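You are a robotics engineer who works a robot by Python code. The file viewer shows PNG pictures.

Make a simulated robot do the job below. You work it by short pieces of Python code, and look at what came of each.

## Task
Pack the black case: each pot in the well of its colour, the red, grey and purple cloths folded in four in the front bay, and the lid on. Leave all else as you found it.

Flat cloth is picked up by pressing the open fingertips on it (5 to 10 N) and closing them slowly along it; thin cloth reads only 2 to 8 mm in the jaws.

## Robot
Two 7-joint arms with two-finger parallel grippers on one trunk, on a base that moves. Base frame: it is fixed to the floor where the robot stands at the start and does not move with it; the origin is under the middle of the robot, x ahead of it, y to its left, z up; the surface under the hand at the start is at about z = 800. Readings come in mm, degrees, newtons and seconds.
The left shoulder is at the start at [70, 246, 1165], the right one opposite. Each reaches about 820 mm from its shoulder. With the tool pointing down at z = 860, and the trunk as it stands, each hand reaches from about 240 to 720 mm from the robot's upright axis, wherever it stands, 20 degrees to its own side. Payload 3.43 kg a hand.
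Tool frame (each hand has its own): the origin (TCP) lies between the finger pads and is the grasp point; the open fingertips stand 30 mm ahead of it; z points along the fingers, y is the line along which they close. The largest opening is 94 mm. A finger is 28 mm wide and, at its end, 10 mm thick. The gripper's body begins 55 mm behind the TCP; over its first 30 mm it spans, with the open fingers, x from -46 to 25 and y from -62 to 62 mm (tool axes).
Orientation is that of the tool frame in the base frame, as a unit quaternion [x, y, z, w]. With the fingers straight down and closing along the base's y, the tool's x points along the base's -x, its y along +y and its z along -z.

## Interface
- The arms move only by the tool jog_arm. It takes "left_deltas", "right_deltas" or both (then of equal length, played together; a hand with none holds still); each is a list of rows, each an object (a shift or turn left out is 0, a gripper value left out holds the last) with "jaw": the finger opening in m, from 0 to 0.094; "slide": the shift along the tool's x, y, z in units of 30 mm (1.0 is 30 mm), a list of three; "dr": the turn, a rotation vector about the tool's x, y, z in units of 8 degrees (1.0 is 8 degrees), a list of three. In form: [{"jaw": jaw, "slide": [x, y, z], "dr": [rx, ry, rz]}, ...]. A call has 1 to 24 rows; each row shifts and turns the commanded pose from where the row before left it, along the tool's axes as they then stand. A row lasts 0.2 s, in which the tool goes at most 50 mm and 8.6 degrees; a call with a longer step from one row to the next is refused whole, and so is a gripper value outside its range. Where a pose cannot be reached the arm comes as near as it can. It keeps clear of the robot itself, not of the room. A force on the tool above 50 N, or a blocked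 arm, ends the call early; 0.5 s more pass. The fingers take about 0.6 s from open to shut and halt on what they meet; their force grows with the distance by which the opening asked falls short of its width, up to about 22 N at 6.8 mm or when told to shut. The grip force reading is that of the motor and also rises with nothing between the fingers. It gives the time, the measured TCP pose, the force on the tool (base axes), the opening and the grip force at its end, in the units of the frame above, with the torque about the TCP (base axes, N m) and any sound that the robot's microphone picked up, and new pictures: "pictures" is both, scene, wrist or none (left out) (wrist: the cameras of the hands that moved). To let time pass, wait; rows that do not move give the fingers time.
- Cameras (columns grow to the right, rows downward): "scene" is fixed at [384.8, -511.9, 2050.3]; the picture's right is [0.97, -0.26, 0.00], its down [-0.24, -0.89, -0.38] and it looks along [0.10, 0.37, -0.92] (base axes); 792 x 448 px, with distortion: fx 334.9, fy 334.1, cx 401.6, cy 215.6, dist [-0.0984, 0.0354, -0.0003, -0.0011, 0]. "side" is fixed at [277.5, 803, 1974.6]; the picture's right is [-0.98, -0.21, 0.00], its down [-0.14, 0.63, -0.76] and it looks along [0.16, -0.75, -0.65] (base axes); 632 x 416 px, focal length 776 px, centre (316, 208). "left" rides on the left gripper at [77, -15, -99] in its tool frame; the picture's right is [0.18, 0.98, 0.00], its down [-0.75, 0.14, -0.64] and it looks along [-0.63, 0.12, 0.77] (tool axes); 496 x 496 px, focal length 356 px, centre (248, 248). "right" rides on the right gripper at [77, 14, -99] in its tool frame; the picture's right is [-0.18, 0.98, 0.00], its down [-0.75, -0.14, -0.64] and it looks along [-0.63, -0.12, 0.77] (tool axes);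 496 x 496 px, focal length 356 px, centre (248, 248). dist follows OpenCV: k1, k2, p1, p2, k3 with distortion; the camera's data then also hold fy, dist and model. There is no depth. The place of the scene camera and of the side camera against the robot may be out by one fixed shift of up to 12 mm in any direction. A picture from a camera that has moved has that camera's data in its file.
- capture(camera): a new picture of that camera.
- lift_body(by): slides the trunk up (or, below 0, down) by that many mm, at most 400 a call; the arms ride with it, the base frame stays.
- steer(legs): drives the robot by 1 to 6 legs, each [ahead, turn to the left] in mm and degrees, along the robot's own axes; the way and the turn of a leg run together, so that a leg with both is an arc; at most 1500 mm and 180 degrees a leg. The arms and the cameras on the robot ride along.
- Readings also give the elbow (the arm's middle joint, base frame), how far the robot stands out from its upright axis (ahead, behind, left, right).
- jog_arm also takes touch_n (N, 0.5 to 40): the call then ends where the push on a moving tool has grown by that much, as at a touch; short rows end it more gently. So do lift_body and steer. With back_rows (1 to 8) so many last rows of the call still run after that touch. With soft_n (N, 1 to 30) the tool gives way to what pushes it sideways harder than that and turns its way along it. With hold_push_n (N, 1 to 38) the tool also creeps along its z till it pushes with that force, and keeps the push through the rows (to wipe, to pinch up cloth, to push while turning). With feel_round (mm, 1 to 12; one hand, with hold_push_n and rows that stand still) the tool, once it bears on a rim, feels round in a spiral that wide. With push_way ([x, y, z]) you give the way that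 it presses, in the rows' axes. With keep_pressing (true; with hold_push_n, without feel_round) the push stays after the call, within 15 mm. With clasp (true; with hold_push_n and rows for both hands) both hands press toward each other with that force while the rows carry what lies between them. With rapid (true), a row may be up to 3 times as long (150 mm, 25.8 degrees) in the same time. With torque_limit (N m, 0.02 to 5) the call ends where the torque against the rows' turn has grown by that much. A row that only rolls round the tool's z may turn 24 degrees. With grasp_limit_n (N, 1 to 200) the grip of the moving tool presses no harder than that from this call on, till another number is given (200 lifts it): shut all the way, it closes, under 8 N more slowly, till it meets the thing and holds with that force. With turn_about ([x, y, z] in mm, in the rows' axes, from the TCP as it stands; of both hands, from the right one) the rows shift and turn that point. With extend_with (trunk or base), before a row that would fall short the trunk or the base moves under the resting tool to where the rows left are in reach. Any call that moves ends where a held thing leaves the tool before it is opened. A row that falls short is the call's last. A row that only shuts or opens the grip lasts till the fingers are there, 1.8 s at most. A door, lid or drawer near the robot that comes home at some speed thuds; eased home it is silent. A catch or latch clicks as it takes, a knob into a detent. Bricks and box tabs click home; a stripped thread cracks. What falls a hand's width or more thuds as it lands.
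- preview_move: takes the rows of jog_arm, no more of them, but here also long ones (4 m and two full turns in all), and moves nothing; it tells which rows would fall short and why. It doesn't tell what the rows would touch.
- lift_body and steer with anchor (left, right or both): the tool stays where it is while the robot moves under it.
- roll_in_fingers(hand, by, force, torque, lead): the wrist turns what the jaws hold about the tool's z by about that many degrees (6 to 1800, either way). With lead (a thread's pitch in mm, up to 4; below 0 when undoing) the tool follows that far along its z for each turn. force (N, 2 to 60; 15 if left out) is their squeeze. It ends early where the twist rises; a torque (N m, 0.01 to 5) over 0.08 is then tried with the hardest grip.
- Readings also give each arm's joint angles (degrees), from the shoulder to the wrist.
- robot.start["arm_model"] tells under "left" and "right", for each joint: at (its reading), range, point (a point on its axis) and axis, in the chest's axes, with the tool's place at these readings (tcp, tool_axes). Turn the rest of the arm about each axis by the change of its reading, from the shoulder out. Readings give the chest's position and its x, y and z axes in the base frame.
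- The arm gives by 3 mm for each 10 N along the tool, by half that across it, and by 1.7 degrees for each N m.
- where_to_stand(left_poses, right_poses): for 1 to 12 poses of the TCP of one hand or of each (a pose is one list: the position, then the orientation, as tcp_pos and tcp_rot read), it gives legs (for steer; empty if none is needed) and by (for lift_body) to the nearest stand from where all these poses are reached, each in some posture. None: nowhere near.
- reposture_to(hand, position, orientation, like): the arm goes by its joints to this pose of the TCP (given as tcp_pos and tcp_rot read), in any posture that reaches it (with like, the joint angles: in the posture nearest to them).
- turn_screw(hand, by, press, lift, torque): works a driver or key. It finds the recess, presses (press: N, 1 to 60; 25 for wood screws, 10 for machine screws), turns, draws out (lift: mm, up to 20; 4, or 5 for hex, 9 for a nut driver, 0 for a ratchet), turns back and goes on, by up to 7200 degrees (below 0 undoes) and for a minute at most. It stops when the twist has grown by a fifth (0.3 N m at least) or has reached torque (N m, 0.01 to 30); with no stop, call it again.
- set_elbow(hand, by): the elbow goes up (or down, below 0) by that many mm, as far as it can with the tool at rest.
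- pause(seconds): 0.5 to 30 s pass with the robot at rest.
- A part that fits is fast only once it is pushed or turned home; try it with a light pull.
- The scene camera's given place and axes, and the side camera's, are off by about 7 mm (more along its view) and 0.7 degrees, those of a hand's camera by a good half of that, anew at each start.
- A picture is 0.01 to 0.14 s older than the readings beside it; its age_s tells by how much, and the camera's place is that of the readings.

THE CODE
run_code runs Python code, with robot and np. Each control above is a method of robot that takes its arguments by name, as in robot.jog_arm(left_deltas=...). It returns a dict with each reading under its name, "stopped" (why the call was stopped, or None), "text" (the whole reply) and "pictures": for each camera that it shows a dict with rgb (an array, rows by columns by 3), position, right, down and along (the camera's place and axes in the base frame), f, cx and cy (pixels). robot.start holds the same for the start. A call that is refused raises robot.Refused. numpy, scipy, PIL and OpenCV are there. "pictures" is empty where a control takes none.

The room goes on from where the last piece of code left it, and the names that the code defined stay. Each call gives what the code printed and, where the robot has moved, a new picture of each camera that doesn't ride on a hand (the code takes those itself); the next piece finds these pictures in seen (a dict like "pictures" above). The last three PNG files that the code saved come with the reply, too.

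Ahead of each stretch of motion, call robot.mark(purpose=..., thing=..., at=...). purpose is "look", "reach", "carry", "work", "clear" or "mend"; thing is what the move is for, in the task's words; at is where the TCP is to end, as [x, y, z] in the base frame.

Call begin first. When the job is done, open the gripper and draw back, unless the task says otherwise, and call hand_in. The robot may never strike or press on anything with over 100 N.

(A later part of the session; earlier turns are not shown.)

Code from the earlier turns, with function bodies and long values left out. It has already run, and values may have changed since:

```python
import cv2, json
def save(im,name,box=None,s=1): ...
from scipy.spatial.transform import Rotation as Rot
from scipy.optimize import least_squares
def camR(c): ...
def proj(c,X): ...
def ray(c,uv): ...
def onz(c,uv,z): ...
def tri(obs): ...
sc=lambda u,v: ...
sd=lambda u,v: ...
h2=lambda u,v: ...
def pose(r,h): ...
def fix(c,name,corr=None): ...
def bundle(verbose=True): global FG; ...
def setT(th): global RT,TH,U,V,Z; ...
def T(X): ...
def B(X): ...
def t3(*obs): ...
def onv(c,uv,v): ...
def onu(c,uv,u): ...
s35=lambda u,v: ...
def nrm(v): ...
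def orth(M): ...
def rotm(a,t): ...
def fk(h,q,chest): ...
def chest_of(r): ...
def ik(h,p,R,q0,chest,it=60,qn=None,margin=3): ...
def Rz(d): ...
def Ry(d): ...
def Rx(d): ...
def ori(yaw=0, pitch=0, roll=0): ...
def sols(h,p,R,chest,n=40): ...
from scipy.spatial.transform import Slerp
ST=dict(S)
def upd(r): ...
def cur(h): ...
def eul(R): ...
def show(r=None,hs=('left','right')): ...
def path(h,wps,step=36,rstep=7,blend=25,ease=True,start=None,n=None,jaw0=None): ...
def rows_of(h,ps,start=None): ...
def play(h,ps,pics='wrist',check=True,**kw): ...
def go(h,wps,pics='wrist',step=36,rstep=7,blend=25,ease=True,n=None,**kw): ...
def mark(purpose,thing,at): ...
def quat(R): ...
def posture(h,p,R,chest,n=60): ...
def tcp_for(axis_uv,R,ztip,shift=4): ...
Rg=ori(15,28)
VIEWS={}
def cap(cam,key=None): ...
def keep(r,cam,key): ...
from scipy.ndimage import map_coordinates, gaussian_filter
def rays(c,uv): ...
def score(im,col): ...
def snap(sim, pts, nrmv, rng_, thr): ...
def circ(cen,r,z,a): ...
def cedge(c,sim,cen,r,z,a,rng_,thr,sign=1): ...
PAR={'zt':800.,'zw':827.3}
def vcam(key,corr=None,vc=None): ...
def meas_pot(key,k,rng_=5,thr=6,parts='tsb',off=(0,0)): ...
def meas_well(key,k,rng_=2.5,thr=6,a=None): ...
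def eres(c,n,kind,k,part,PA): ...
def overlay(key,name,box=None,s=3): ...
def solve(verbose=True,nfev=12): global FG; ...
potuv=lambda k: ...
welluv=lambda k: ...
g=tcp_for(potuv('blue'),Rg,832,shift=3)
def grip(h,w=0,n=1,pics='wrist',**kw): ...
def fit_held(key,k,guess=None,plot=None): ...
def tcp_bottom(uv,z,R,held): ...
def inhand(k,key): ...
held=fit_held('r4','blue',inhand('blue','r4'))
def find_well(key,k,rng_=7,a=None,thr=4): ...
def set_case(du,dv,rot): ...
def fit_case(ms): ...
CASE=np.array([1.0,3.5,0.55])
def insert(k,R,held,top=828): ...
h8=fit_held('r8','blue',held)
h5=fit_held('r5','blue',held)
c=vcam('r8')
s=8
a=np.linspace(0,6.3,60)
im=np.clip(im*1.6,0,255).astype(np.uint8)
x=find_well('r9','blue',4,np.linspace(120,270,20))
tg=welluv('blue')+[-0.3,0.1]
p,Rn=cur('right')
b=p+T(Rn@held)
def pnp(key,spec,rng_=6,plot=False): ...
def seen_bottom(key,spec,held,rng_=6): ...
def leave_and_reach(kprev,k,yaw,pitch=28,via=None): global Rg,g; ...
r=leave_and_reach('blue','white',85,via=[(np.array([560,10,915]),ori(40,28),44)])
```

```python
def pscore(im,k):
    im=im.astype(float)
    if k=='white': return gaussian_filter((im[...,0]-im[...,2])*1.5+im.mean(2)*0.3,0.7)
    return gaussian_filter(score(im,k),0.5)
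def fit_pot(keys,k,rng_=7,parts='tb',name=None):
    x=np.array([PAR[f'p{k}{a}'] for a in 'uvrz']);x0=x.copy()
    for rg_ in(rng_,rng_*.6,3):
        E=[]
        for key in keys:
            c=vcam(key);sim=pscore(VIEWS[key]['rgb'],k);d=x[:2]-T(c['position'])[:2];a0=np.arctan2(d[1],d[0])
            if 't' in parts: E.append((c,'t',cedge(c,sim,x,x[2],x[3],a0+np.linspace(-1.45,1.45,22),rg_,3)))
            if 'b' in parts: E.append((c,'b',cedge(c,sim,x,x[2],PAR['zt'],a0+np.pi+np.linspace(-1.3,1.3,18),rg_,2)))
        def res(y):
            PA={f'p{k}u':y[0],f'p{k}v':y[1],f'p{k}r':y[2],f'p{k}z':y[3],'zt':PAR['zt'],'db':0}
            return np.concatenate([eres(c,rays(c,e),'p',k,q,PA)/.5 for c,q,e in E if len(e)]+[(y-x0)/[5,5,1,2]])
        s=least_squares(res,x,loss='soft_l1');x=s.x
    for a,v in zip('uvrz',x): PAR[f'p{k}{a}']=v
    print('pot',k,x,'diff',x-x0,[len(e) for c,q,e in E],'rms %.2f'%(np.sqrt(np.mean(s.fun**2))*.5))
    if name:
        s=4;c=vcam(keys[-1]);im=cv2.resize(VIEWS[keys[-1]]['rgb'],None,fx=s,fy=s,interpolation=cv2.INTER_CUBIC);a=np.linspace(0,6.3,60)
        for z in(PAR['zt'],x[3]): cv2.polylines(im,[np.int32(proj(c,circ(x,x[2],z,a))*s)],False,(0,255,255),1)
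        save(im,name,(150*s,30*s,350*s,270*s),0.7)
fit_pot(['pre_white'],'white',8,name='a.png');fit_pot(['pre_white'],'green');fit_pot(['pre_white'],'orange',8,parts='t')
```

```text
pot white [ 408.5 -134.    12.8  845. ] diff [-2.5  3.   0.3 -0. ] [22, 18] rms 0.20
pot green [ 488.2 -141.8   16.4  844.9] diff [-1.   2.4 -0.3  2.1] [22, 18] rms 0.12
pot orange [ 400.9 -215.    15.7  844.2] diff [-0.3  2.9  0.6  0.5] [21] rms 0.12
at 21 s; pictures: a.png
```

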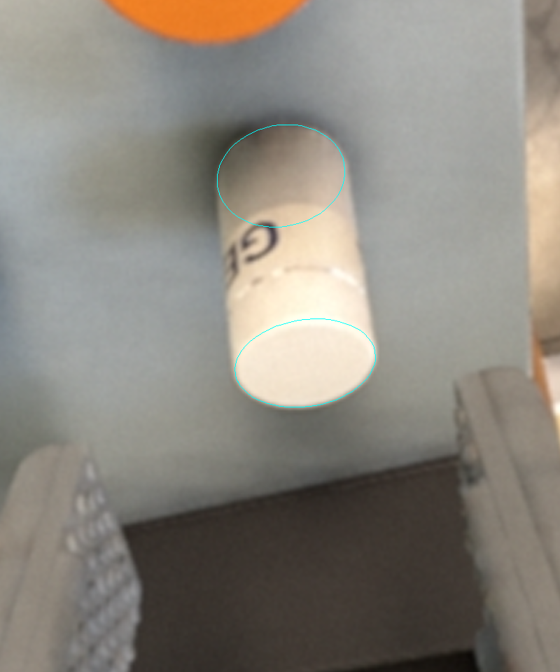

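```python
def fit_held(key,k,guess,parts='tb'):
    c=vcam(key);p,R=VIEWS[key]['tool'];sim=pscore(VIEWS[key]['rgb'],k)
    x=T(p+R@guess);r=PAR[f'p{k}r'];H=PAR[f'p{k}z']-PAR['zt'];x0=x.copy()
    for it in range(2):
        d=x[:2]-T(c['position'])[:2];a0=np.arctan2(d[1],d[0])
        et=cedge(c,sim,x,r,x[2]+H,a0+np.linspace(-.8,.8,14),5-2*it,3) if 't' in parts else [];eb=cedge(c,sim,x,r,x[2],a0+np.pi+np.linspace(-1.3,1.3,18),5-2*it,2)
        def res(y):
            PA={f'p{k}u':y[0],f'p{k}v':y[1],f'p{k}r':r,f'p{k}z':y[2]+H,'zt':y[2],'db':0}
            return np.r_[eres(c,rays(c,et),'p',k,'t',PA) if len(et) else [],eres(c,rays(c,eb),'p',k,'b',PA) if len(eb) else [],(y-x0)/[1,1,0.1]]
        s=least_squares(res,x,loss='soft_l1');x=s.x
    hh=R.T@(B(x)-p)
    print('held',k,hh,'moved',x-x0,'n',len(et),len(eb),'rms %.2f'%np.sqrt(np.mean(s.fun**2)))
    assert len(eb)>8 and np.linalg.norm(hh-[19,0,56.6])<6
    return hh
def take(k):
    global held,g
    g=tcp_for(potuv(k),Rg,832,3)+T(Rg[:,1])*0.4;p,_=cur('right');assert np.linalg.norm(g-p)<80
    mark('reach',k+' pot',g)
    r=go('right',[(g+[0,0,14],Rg),(g,Rg)],step=24,blend=10);keep(r,'right','at_'+k)
    fit_pot(['pre_'+k,'at_'+k],k,4)
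    r=grip('right',0);show(r,['right']);keep(r,'right','hold_'+k)
    assert abs(ST['right_finger_gap']-2*PAR[f'p{k}r'])<3
    gs=inhand(k,'hold_'+k);gs[1]=-0.4
    held=fit_held('hold_'+k,k,gs)
def carry(k,yaw,pitch=28,mid=None,zh=834):
    global Rg
    p0,R0=cur('right');Rn=ori(yaw,pitch);w=welluv(k);b0=p0+T(R0@held)
    mark('carry',k+' pot',tcp_bottom(w,803,Rn,held))
    d=nrm(np.r_[w-b0[:2],0])
    Rm=Slerp([0,1],Rot.from_matrix([R0,Rn]))(0.3).as_matrix()
    wp=[(p0+[0,0,52]+d*6,R0),(tcp_bottom(b0[:2]+(w-b0[:2])*0.28,873,Rm,held),Rm),(tcp_bottom(w-d[:2]*22,874,Rn,held),Rn),(tcp_bottom(w,zh+16,Rn,held),Rn),(tcp_bottom(w,zh,Rn,held),Rn)]
    r=go('right',wp,step=34,rstep=7,blend=16);Rg=Rn;show(r,['right']);keep(r,'right','hov_'+k);return r
take('white')
r=carry('white',22)
save(VIEWS['hold_white']['rgb'],'b.png',(130,60,370,300),2);save(VIEWS['hov_white']['rgb'],'a.png',None,2)
```

```text
pot white [ 408.7 -134.4   12.9  845. ] diff [ 0.2 -0.4  0.  -0. ] [22, 18, 22, 18] rms 0.49
t 23.2 stopped: None {}
right tcp [ 407.2 -145.   858.1] z [0.04, 0.47, -0.88] y [-1.0, 0.08, -0.0] gap 24.7 gf 22.0 F [-0.7 -1.2 -0.2] q [123.5, 96.7, 42.7, 138.5, -69.7, -69.1, -12.4] elb [ 201.1 -501.8 1070. ] chest z 1095.4
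held white [18.3 -0.3 56.9] moved [-0.1  0.1  0.1] n 14 18 rms 0.29
t 26.7 stopped: None {}
right tcp [694.1 105.3 893.3] z [0.44, 0.17, -0.88] y [-0.38, 0.93, -0.0] gap 24.7 gf 21.9 F [0.8 0.8 1.9] q [105.9, 10.5, 54.6, 62.3, -65.1, -56.8, 59.8] elb [ 410.3 -178.6 1158. ] chest z 1095.2
at 27 s; pictures: scene, side, b.png, a.png
```

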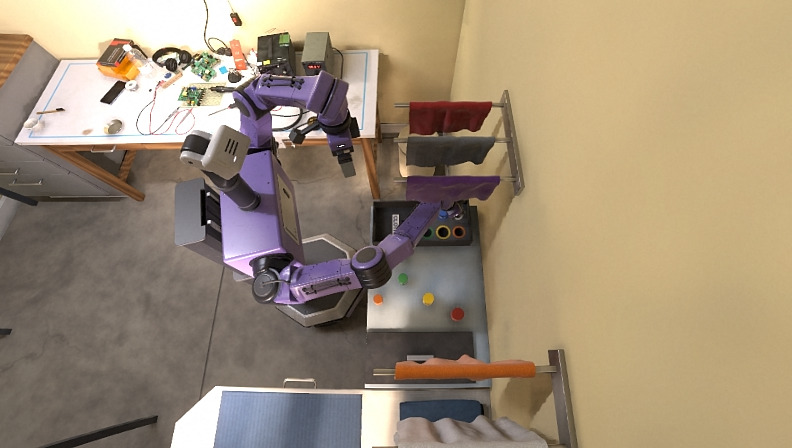

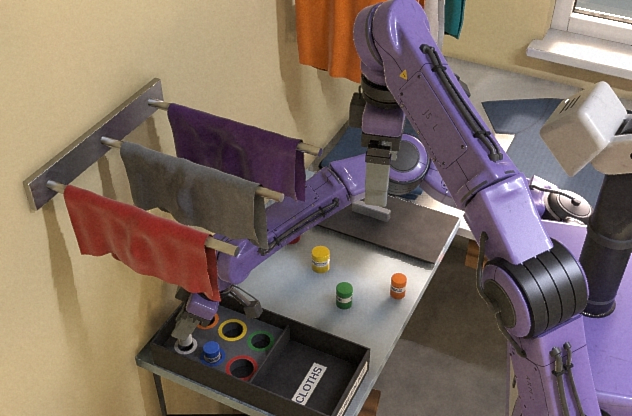

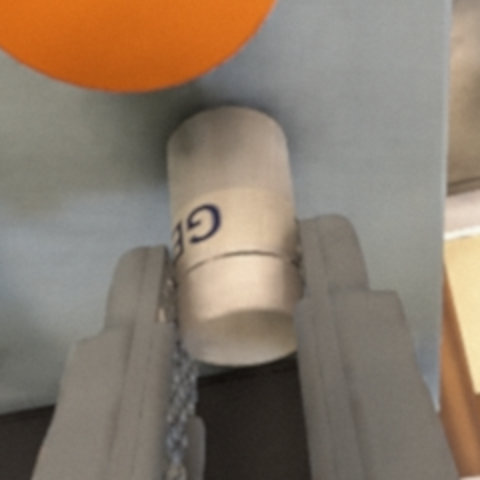

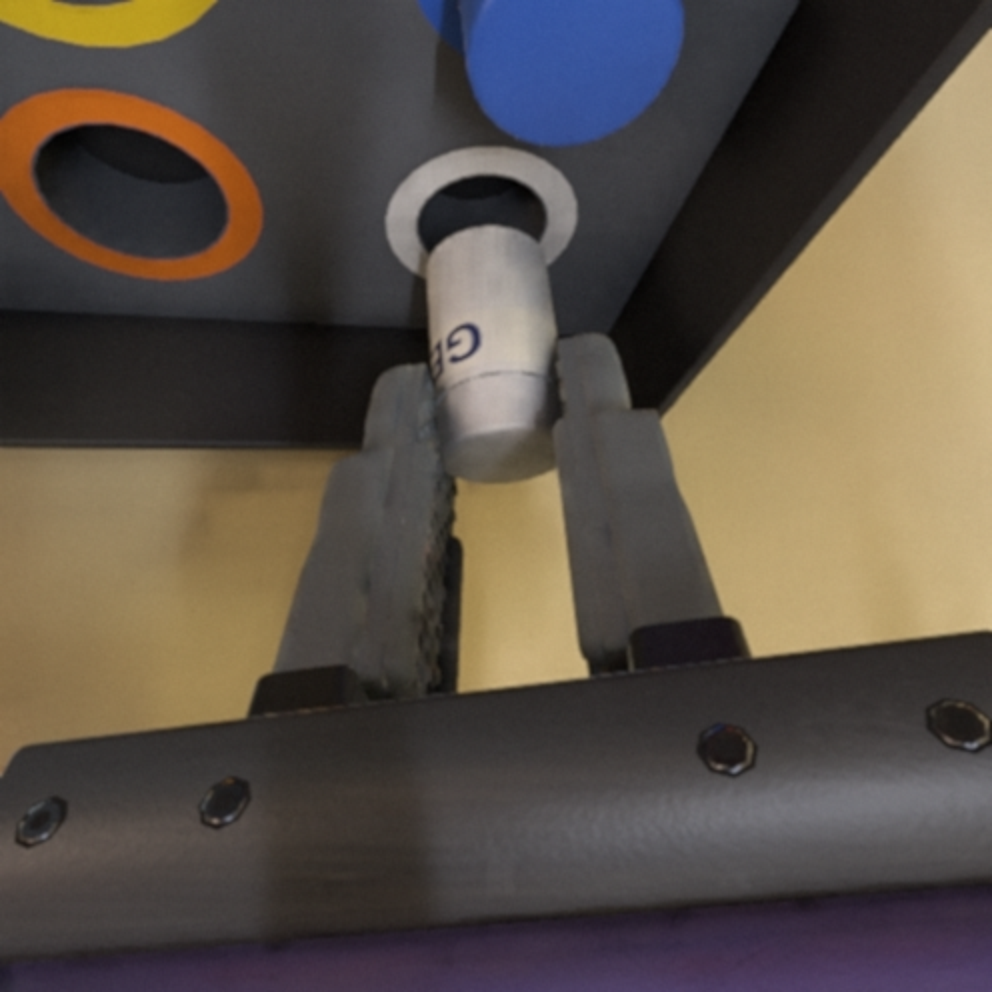

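```python
def insert(k,spec,bias=(-0.3,0)):
    global b
    sb,tb=seen_bottom('hov_'+k,spec,held)
    off=sb-tb;assert np.linalg.norm(off[:2])<4,off
    tg=welluv(k)-off[:2]+bias
    assert np.linalg.norm(tb[:2]-tg)<5 and 825<tb[2]<860
    ps=[(tcp_bottom(tb[:2]+(tg-tb[:2])*min(1,(i+1)/1.0),z,Rg,held),Rg,0) for i,z in enumerate([831,827.5,824,820.5,816,811.5,807.5,804,801.5,799.5])]
    r=play('right',ps,touch_n=5);show(r,['right'])
    p,Rn=cur('right');b=p+T(Rn@held);print('bottom',b,'aim',tg,'well',welluv(k))
    keep(r,'right','in_'+k);save(VIEWS['in_'+k]['rgb'],'a.png',(100,40,400,300),2)
    return b[2]<806
ok=insert('white',dict(white=(110,290),orange=None,yellow=(0,90)));print(ok)
```

```text
hov_white told [704.1 108.9 834.5] seen [703.9 108.6 834.5] rms 0.61 n 110 [-0.45, 0.22, -0.21, -0.1, -0.05, -0.12]
t 29.7 stopped: stopped in row 10 (right hand): the force on the tool changed by as much as was asked; the commanded pose now lies on the row's line, as far along as the tool got {}
right tcp [695.  104.9 860.9] z [0.44, 0.17, -0.88] y [-0.37, 0.93, -0.0] gap 24.7 gf 22.4 F [1.4 0.7 1.7] q [103.1, 9.2, 52.4, 60.7, -66.5, -53.1, 59.3] elb [ 411.7 -172.  1143. ] chest z 1095.1
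bottom [704.9 108.5 802.1] aim [703.8 109.2] well [703.8 108.9]
True
at 30 s; pictures: scene, side, a.png
```

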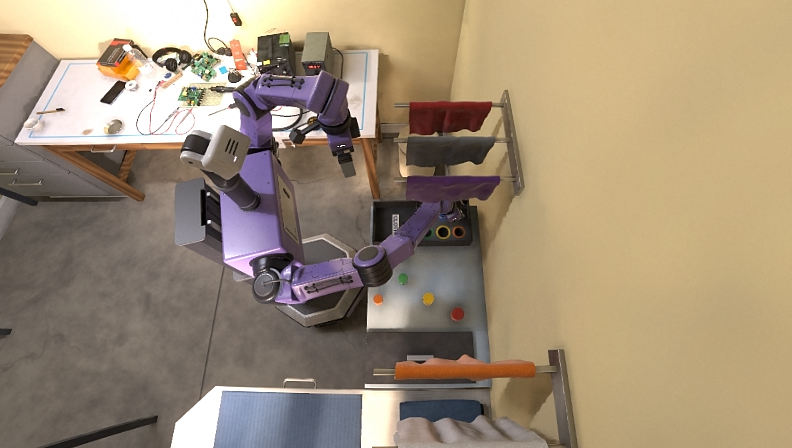

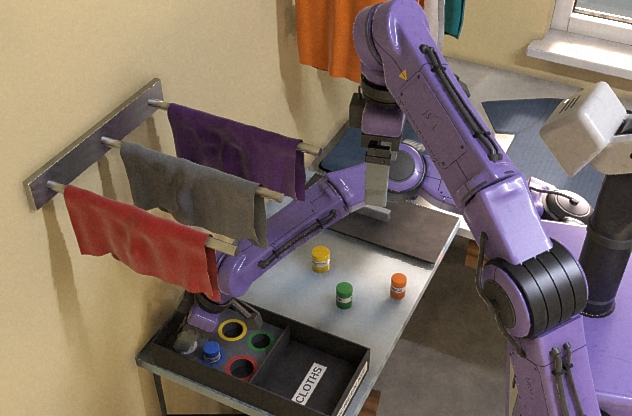

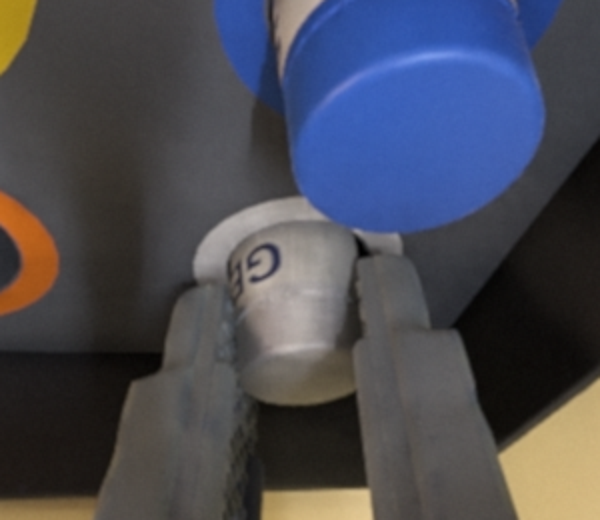

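```python
r=leave_and_reach('white','orange',82,via=[(np.array([610,10,915]),ori(38,28),42)])
fit_pot(['pre_orange'],'orange',7,name='b.png')
take('orange')
r=carry('orange',18)
save(VIEWS['hov_orange']['rgb'],'a.png',None,1.5)
```

```text
t 34.1 stopped: None {}
right tcp [ 395.7 -247.2  905.9] z [0.07, 0.47, -0.88] y [-0.99, 0.14, 0.0] gap 57.6 gf 0.0 F [ 0.3 -1.4 -0.9] q [127.7, 123.3, 56.8, 138.5, -50.9, -102.4, -14.2] elb [  95.8 -493.7  997. ] chest z 1094.7
pot orange [ 400.5 -215.3   15.5  845.3] diff [-0.4 -0.3 -0.2  1.1] [22, 18] rms 0.15
pot orange [ 400.6 -215.3   15.8  844.7] diff [ 0.1 -0.   0.3 -0.6] [22, 18, 22, 18] rms 0.52
t 36.3 stopped: None {}
right tcp [ 399.  -225.8  858.6] z [0.06, 0.46, -0.88] y [-0.99, 0.14, 0.0] gap 30.5 gf 22.3 F [-0.8 -1.2  0.8] q [129.9, 122.0, 44.1, 137.9, -63.2, -93.6, -17.6] elb [ 104.8 -492.4  992. ] chest z 1095.0
held orange [17.7 -0.4 57.6] moved [0.1 0.7 0.1] n 14 18 rms 0.41
t 40.0 stopped: None {}
right tcp [692.3  33.8 894.4] z [0.45, 0.15, -0.88] y [-0.31, 0.95, 0.0] gap 30.5 gf 21.7 F [1.2 0.7 1.4] q [112.1, 21.0, 49.3, 75.7, -69.0, -53.4, 64.8] elb [ 406.3 -235.4 1182. ] chest z 1094.6
at 40 s; pictures: scene, side, b.png, a.png
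```

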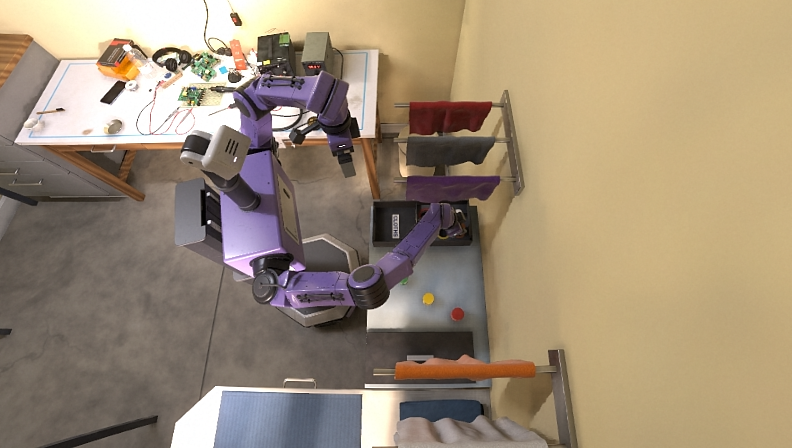

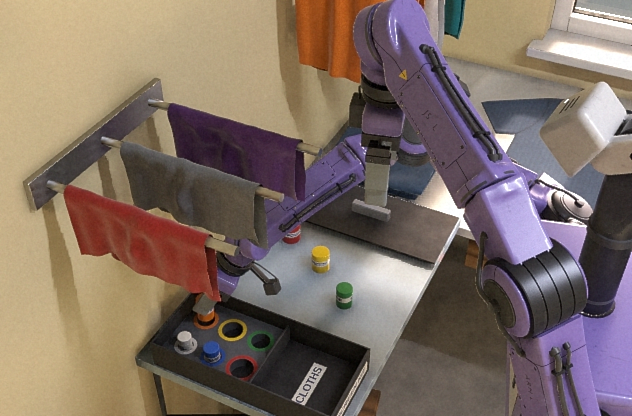

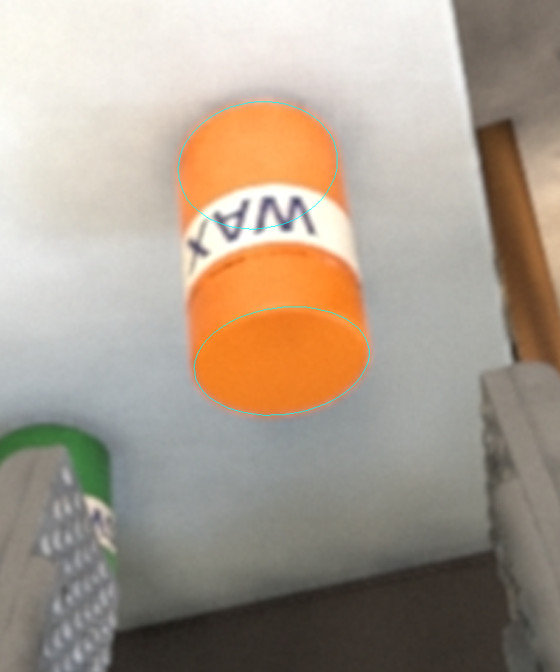

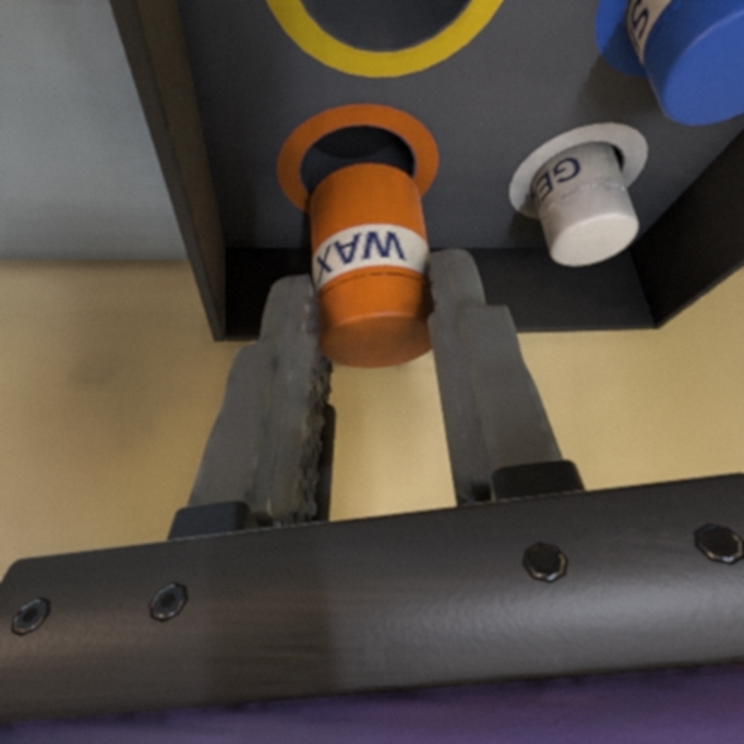

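```python
ok=insert('orange',dict(orange=(110,285),yellow=(-55,85)));print(ok)
```

```text
hov_orange told [703.6  37.1 835.2] seen [702.  37. 837.] rms 0.60 n 75 [0.06, -0.4, -2.56, 0.53, -0.09, -0.0]
t 42.3 stopped: None {}
right tcp [695.4  33.  861. ] z [0.45, 0.14, -0.88] y [-0.31, 0.95, -0.0] gap 30.5 gf 21.8 F [1.3 1.  6.1] q [108.6, 19.4, 47.6, 73.2, -70.6, -49.8, 64.0] elb [ 411.3 -226.8 1165. ] chest z 1094.7
bottom [706.4  36.1 801.8] aim [705.6  36.8] well [704.4  36.7]
True
at 42 s; pictures: scene, side, a.png
```

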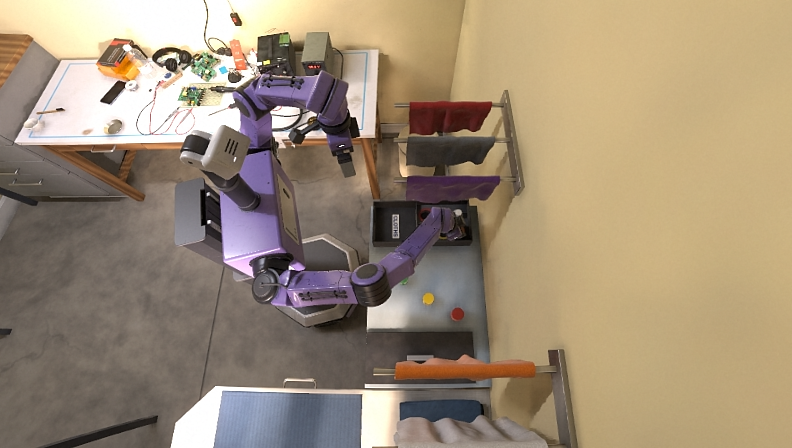

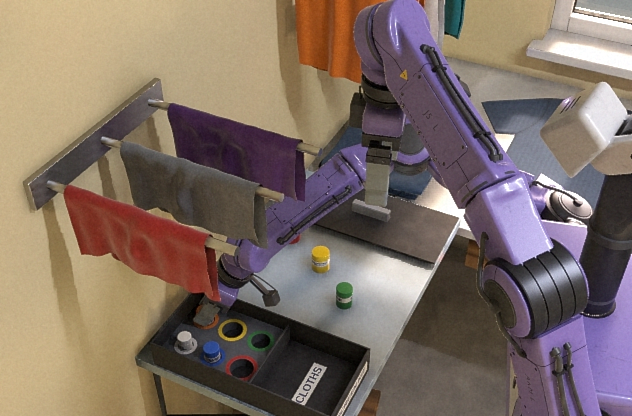

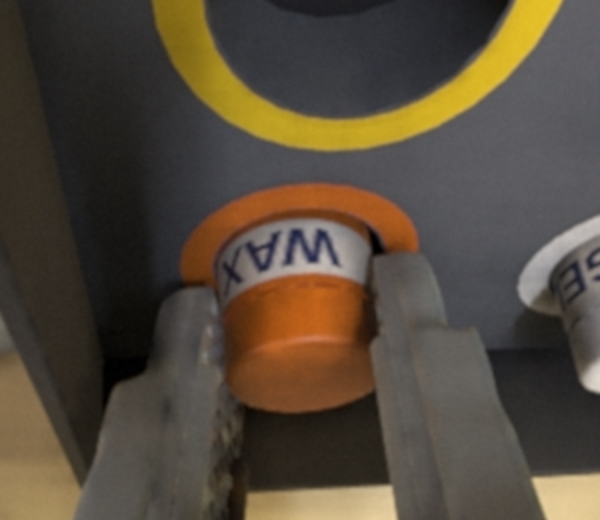

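```python
r=leave_and_reach('orange','yellow',16,via=[(np.array([660,-40,915]),None,48)])
fit_pot(['pre_yellow'],'yellow',7,name='b.png')
take('yellow')
r=carry('yellow',12)
save(VIEWS['hov_yellow']['rgb'],'a.png',None,1.5)
```

```text
t 46.2 stopped: None {}
right tcp [ 546.  -225.1  903.9] z [0.46, 0.13, -0.88] y [-0.27, 0.96, -0.0] gap 61.4 gf 0.0 F [ 1.7 -0.1  1.7] q [151.4, 89.7, 24.2, 127.5, -89.6, -75.7, 62.2] elb [ 231.1 -494.  1094. ] chest z 1094.5
pot yellow [ 577.9 -216.3   18.6  844.4] diff [-0.9  0.3 -0.1  1.3] [22, 18] rms 0.15
pot yellow [ 577.8 -216.1   18.5  844.6] diff [-0.1  0.1 -0.1  0.2] [22, 18, 22, 18] rms 0.27
t 48.6 stopped: None {}
right tcp [ 567.3 -219.3  858. ] z [0.45, 0.13, -0.88] y [-0.28, 0.96, 0.0] gap 36.5 gf 22.1 F [0.3 0.5 3. ] q [142.0, 76.9, 22.0, 121.2, -95.4, -57.5, 62.3] elb [ 265.4 -474.9 1138. ] chest z 1094.5
held yellow [17.6 -0.3 57.1] moved [-0.   0.1 -0. ] n 14 18 rms 0.18
t 51.8 stopped: None {}
right tcp [632.8  34.7 893.3] z [0.46, 0.1, -0.88] y [-0.21, 0.98, -0.0] gap 36.5 gf 21.6 F [1.3 0.5 1.4] q [120.2, 20.9, 44.2, 91.3, -75.1, -53.6, 85.6] elb [ 393.  -239.8 1216. ] chest z 1095.0
at 52 s; pictures: scene, side, b.png, a.png
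```

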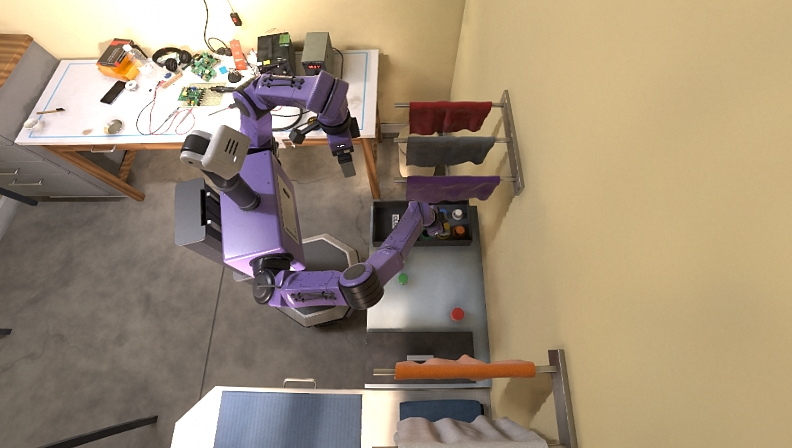

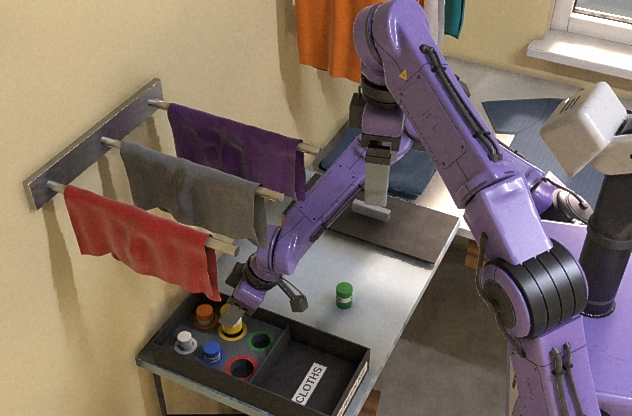

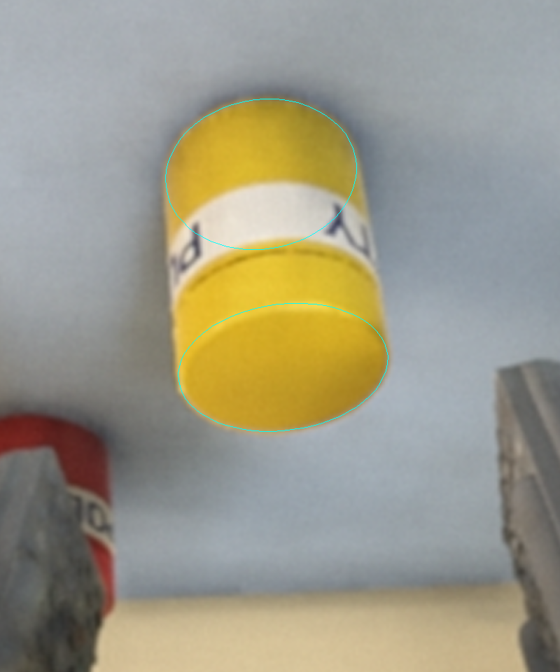

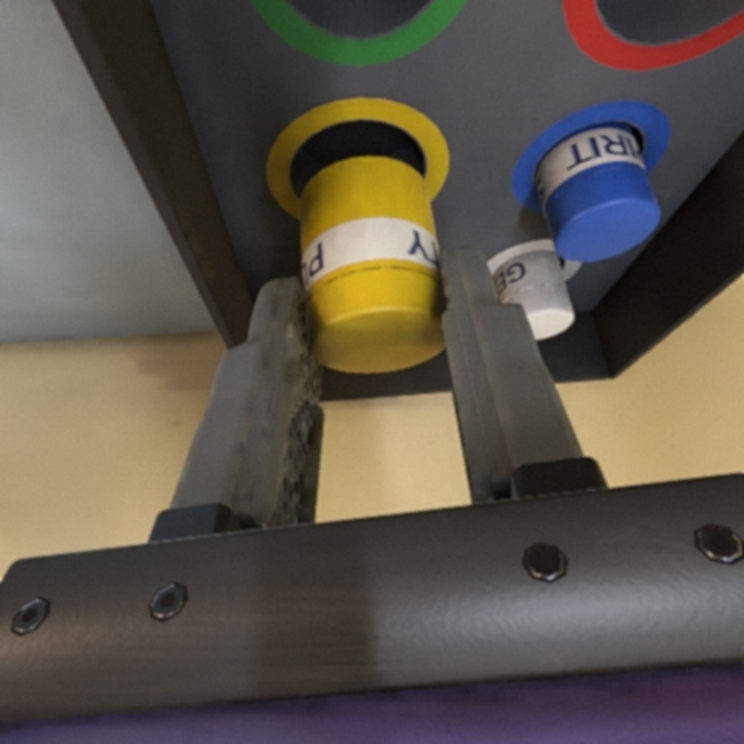

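```python
spec=dict(yellow=(110,275),green=(-40,65),red=(-70,20))
for rg_ in(6,9): seen_bottom('hov_yellow',spec,held,rg_)
ok=insert('yellow',spec);print(ok)
```

```text
hov_yellow told [644.1  36.7 834.6] seen [642.9  36.8 835.2] rms 0.47 n 112 [-0.19, -2.95, -2.25, 1.07, -0.11, -0.2]
hov_yellow told [644.1  36.7 834.6] seen [642.9  36.8 835.2] rms 0.47 n 112 [-0.19, -2.95, -2.25, 1.07, -0.11, -0.2]
hov_yellow told [644.1  36.7 834.6] seen [642.9  36.8 835.2] rms 0.47 n 112 [-0.19, -2.95, -2.25, 1.07, -0.11, -0.2]
t 54.7 stopped: stopped in row 10 (right hand): the force on the tool changed by as much as was asked; the commanded pose now lies on the row's line, as far along as the tool got {}
right tcp [634.4  34.2 861.6] z [0.46, 0.1, -0.88] y [-0.21, 0.98, 0.0] gap 36.5 gf 21.8 F [0.6 0.7 1.7] q [116.7, 19.8, 42.9, 89.9, -79.0, -50.6, 87.5] elb [ 399.6 -232.9 1201. ] chest z 1094.7
bottom [645.6  36.5 802.9] aim [645.3  36.1] well [644.3  36.2]
True
at 55 s; pictures: scene, side, a.png
```

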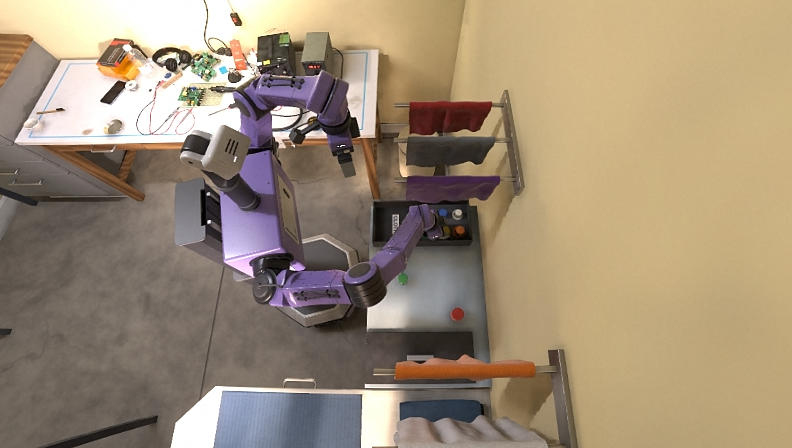

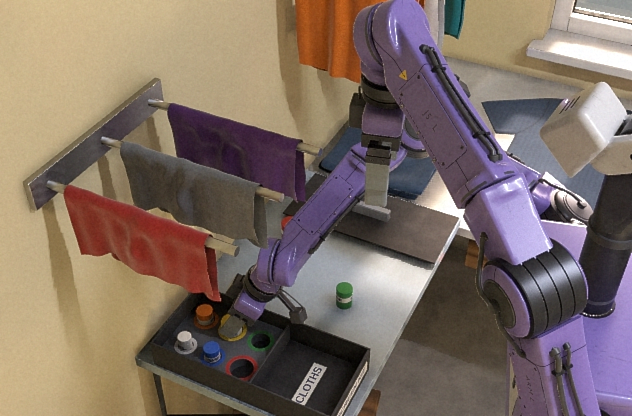

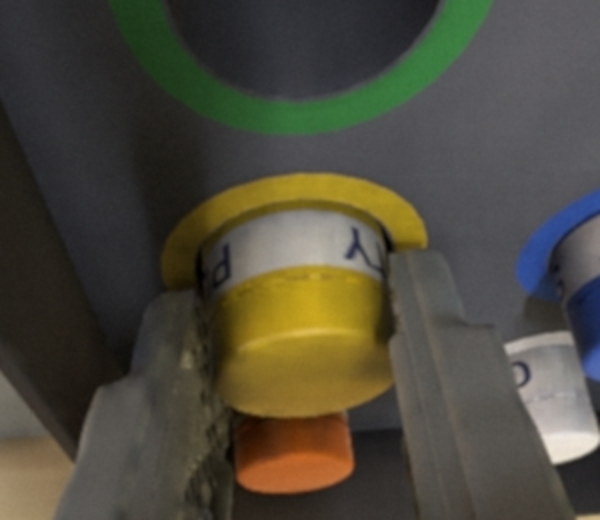

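```python
r=leave_and_reach('yellow','red',4,via=[(np.array([635,-40,915]),None,52)])
fit_pot(['pre_red'],'red',7,name='b.png')
take('red')
r=carry('red',3)
save(VIEWS['hov_red']['rgb'],'a.png',None,1.5)
```

```text
t 58.0 stopped: None {}
right tcp [ 644.8 -271.7  905.3] z [0.47, 0.04, -0.88] y [-0.07, 1.0, 0.0] gap 65.5 gf 0.2 F [1.3 1.4 1.7] q [140.6, 69.1, 26.9, 104.3, -81.5, -58.9, 59.9] elb [ 286.2 -455.1 1168. ] chest z 1094.9
pot red [ 677.5 -271.    20.4  844.9] diff [-1.  -1.5  0.3 -0.4] [22, 18] rms 0.12
pot red [ 677.8 -270.7   20.7  844. ] diff [ 0.3  0.3  0.4 -0.9] [22, 18, 22, 18] rms 0.52
t 60.4 stopped: None {}
right tcp [ 666.4 -271.7  858.9] z [0.47, 0.03, -0.88] y [-0.07, 1.0, -0.0] gap 40.8 gf 22.4 F [1.2 1.8 3.3] q [130.3, 62.4, 27.5, 97.6, -83.9, -48.3, 58.4] elb [ 316.3 -431.9 1170. ] chest z 1094.9
held red [17.6 -0.1 58.1] moved [0.2 0.3 0. ] n 14 18 rms 0.20
t 64.1 stopped: None {}
right tcp [571.1 107.8 894.2] z [0.47, 0.02, -0.88] y [-0.05, 1.0, 0.0] gap 40.8 gf 22.2 F [1.5 1.1 1.8] q [122.8, 5.6, 45.2, 91.0, -68.6, -59.9, 107.7] elb [ 378.  -165.2 1235. ] chest z 1095.5
at 64 s; pictures: scene, side, b.png, a.png
```

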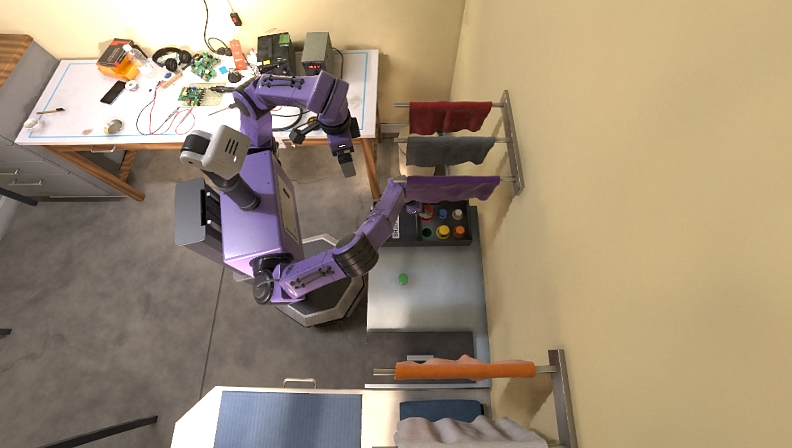

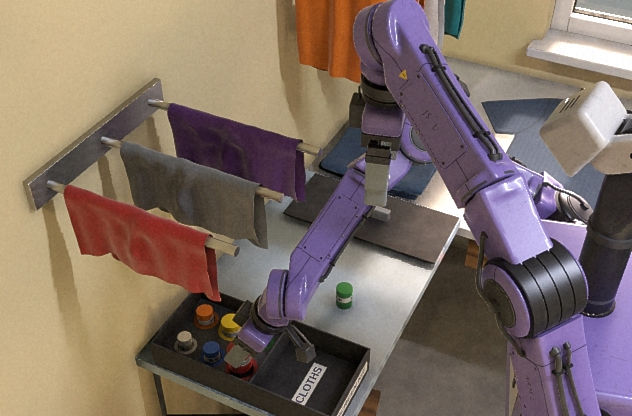

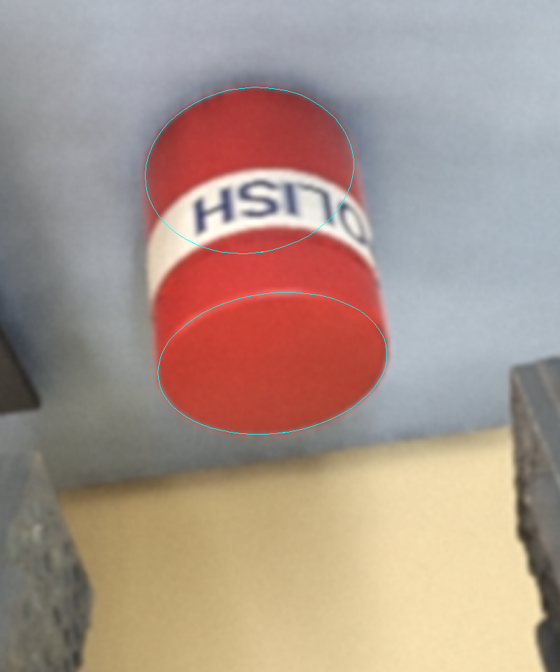

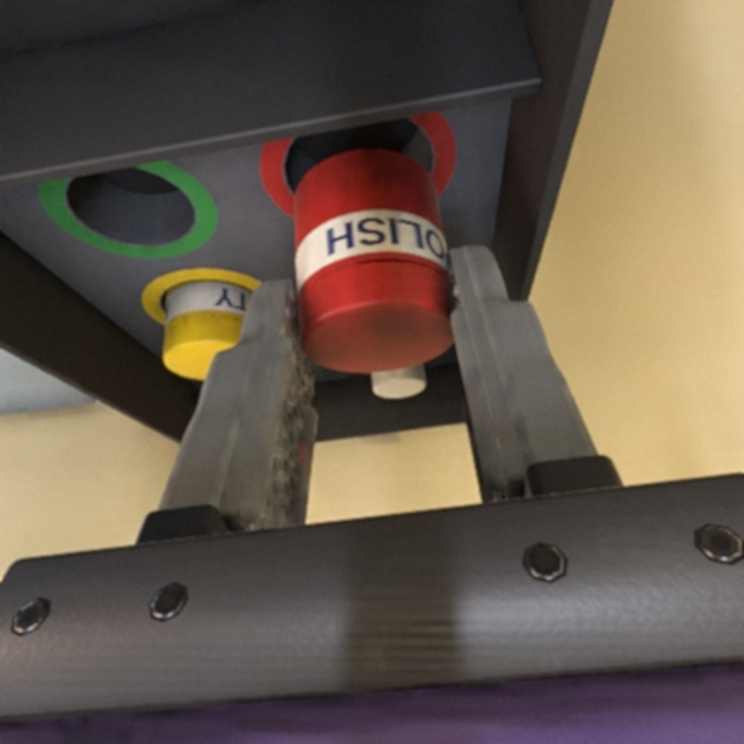

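```python
def pnp(key,spec,rng_=6,plot=False):
    c0=vcam(key);x=np.zeros(6);sims={k:gaussian_filter(score(VIEWS[key]['rgb'],k),0.5) for k in spec}
    for rg_ in(rng_,rng_*.6,2.5):
        c=fix(c0,'right',x);E={};PX=[]
        for k,a in spec.items():
            if a is None: a=[(0,350)]
            if isinstance(a,tuple): a=[a]
            a=np.radians(np.concatenate([np.arange(lo,hi,7) for lo,hi in a]))
            for q,sg in(('o',1),('i',-1)):
                e=cedge(c,sims[k],welluv(k),PAR[f'w{k}{q}'],PAR['zw'],a,rg_,3.5,sg)
                if len(e)>2: E[k,q]=rays(c,e);PX+=list(e)
        def res(y):
            c=fix(c0,'right',y)
            return np.concatenate([eres(c,n,'w',k,q,PAR)/0.7 for (k,q),n in E.items()]+[y/[1.5,1.5,1.,.2,.2,.2]])
        s=least_squares(res,x,loss='cauchy');x=s.x
    c=fix(c0,'right',x);sc_=3;im=cv2.resize(VIEWS[key]['rgb'],None,fx=sc_,fy=sc_,interpolation=cv2.INTER_CUBIC)
    for k in spec:
        for q in 'oi': cv2.polylines(im,[np.int32(proj(c,circ(welluv(k),PAR[f'w{k}{q}'],PAR['zw'],np.linspace(0,6.3,60)))*sc_)],False,(0,255,255),1)
    for p in PX: cv2.circle(im,(int(p[0]*sc_),int(p[1]*sc_)),2,(255,0,255),-1)
    save(im,'b.png',(0,0,496*sc_,260*sc_))
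    return x,np.sqrt(np.mean(s.fun**2))*.7,sum(len(v) for v in E.values())
spec=dict(green=(-110,140),red=[(85,140),(235,275)])
seen_bottom('hov_red',spec,held);print(welluv('red'))
```

```text
hov_red told [582.8 108.4 834.6] seen [582.9 108.3 834.4] rms 0.52 n 97 [0.72, -0.09, 0.17, 0.0, 0.47, -0.56]
[581.9 107.8]
at 64 s; pictures: b.png
```

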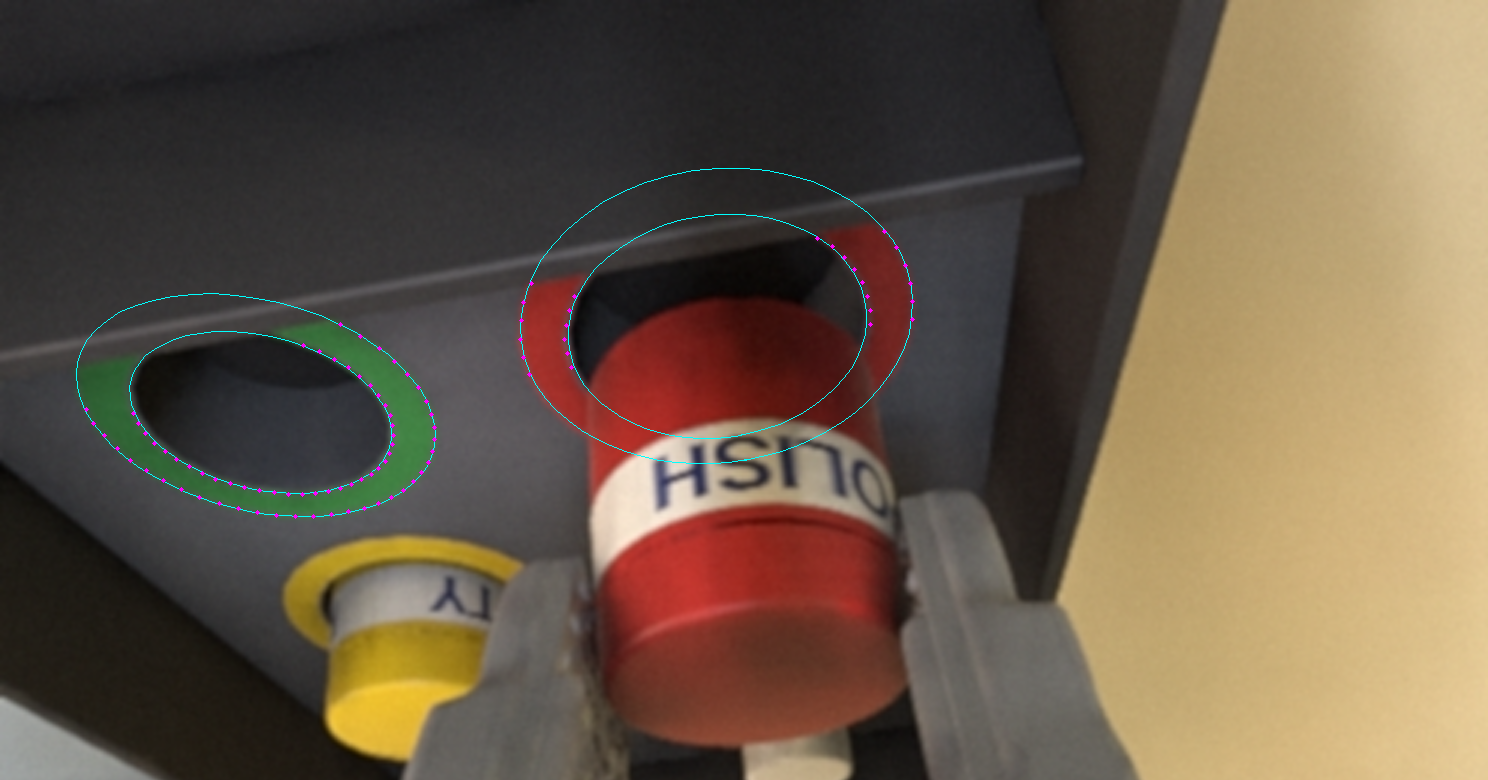

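```python
ok=insert('red',spec,bias=(0.2,0));print(ok)
import os; os.remove('b.png')
```

```text
hov_red told [582.8 108.4 834.6] seen [582.9 108.3 834.4] rms 0.52 n 97 [0.72, -0.09, 0.17, 0.0, 0.47, -0.56]
t 67.0 stopped: stopped in row 10 (right hand): the force on the tool changed by as much as was asked; the commanded pose now lies on the row's line, as far along as the tool got {}
right tcp [570.6 107.5 862.9] z [0.47, 0.02, -0.88] y [-0.05, 1.0, -0.0] gap 40.8 gf 22.6 F [2.1 0.7 3.2] q [119.7, 4.1, 43.4, 90.3, -72.5, -57.3, 110.0] elb [ 384.  -156.4 1220. ] chest z 1094.4
bottom [582.4 107.9 803.3] aim [582.1 107.9] well [581.9 107.8]
True
at 67 s; pictures: scene, side, a.png
```

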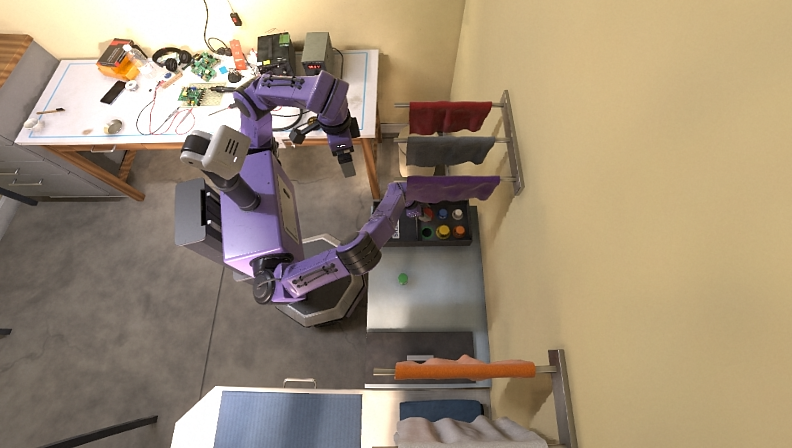

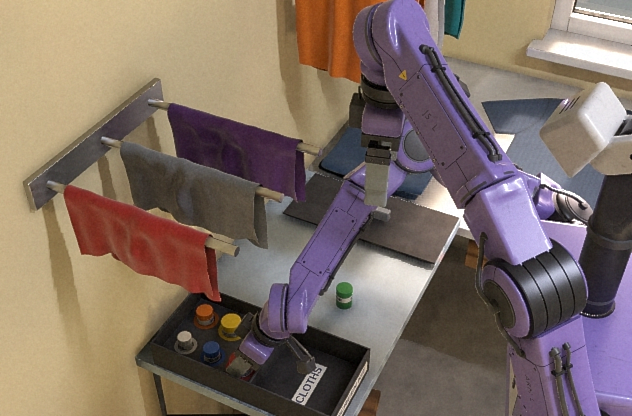

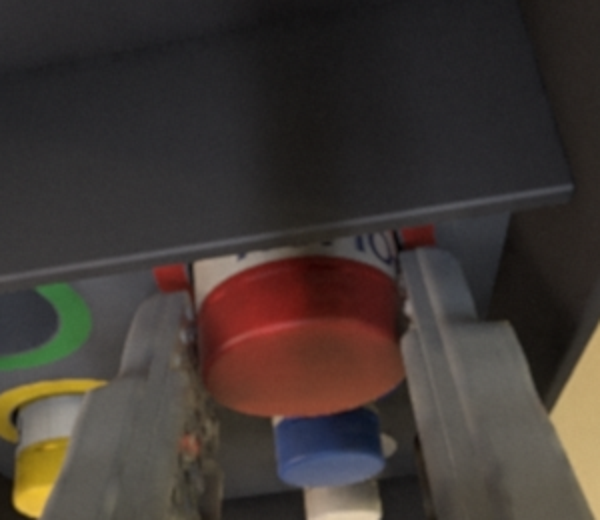

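```python
PAR['predr']=19.0  # release width 48 mm, clear of the wall
r=leave_and_reach('red','green',48,via=[(np.array([545,20,915]),ori(12,28),48)])
PAR['predr']=20.6
fit_pot(['pre_green'],'green',7)
take('green')
r=carry('green',10)
save(VIEWS['hov_green']['rgb'],'a.png',None,1.5)
spec=dict(green=[(85,140),(235,285)])
seen_bottom('hov_green',spec,held);print(welluv('green'))
```

```text
t 70.5 stopped: None {}
right tcp [ 465.2 -165.8  906. ] z [0.31, 0.35, -0.88] y [-0.74, 0.67, 0.0] gap 58.8 gf 0.1 F [1.1 0.1 0.2] q [153.2, 102.4, 25.2, 139.0, -80.0, -81.8, 33.5] elb [ 202.  -497.4 1038. ] chest z 1094.4
pot green [ 488.8 -143.3   16.4  844.7] diff [ 0.6 -1.5  0.1 -0.2] [22, 18] rms 0.10
pot green [ 488.9 -143.3   16.8  843.9] diff [ 0.1  0.1  0.3 -0.8] [22, 18, 22, 18] rms 0.59
t 72.5 stopped: None {}
right tcp [ 481.1 -151.9  858.1] z [0.31, 0.34, -0.89] y [-0.74, 0.67, -0.0] gap 32.4 gf 22.2 F [ 0.4 -0.1  1.1] q [147.2, 84.7, 18.0, 134.2, -90.4, -57.8, 33.4] elb [ 242.3 -489.1 1110. ] chest z 1094.6
held green [16.6 -0.2 57.5] moved [0.1 0.4 0.2] n 14 18 rms 0.61
t 74.9 stopped: None {}
right tcp [569.5  34.2 893.5] z [0.46, 0.08, -0.88] y [-0.17, 0.98, 0.0] gap 32.4 gf 22.4 F [0.7 1.2 1.7] q [127.8, 19.7, 40.9, 105.3, -79.2, -53.0, 100.8] elb [ 375.5 -240.2 1248. ] chest z 1095.1
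hov_green told [581.8  36.3 835. ] seen [581.3  36.2 834.8] rms 0.43 n 21 [-0.08, -0.28, -0.36, -0.03, 0.01, 0.0]
[582.1  35.7]
at 75 s; pictures: scene, side, a.png, b.png
```

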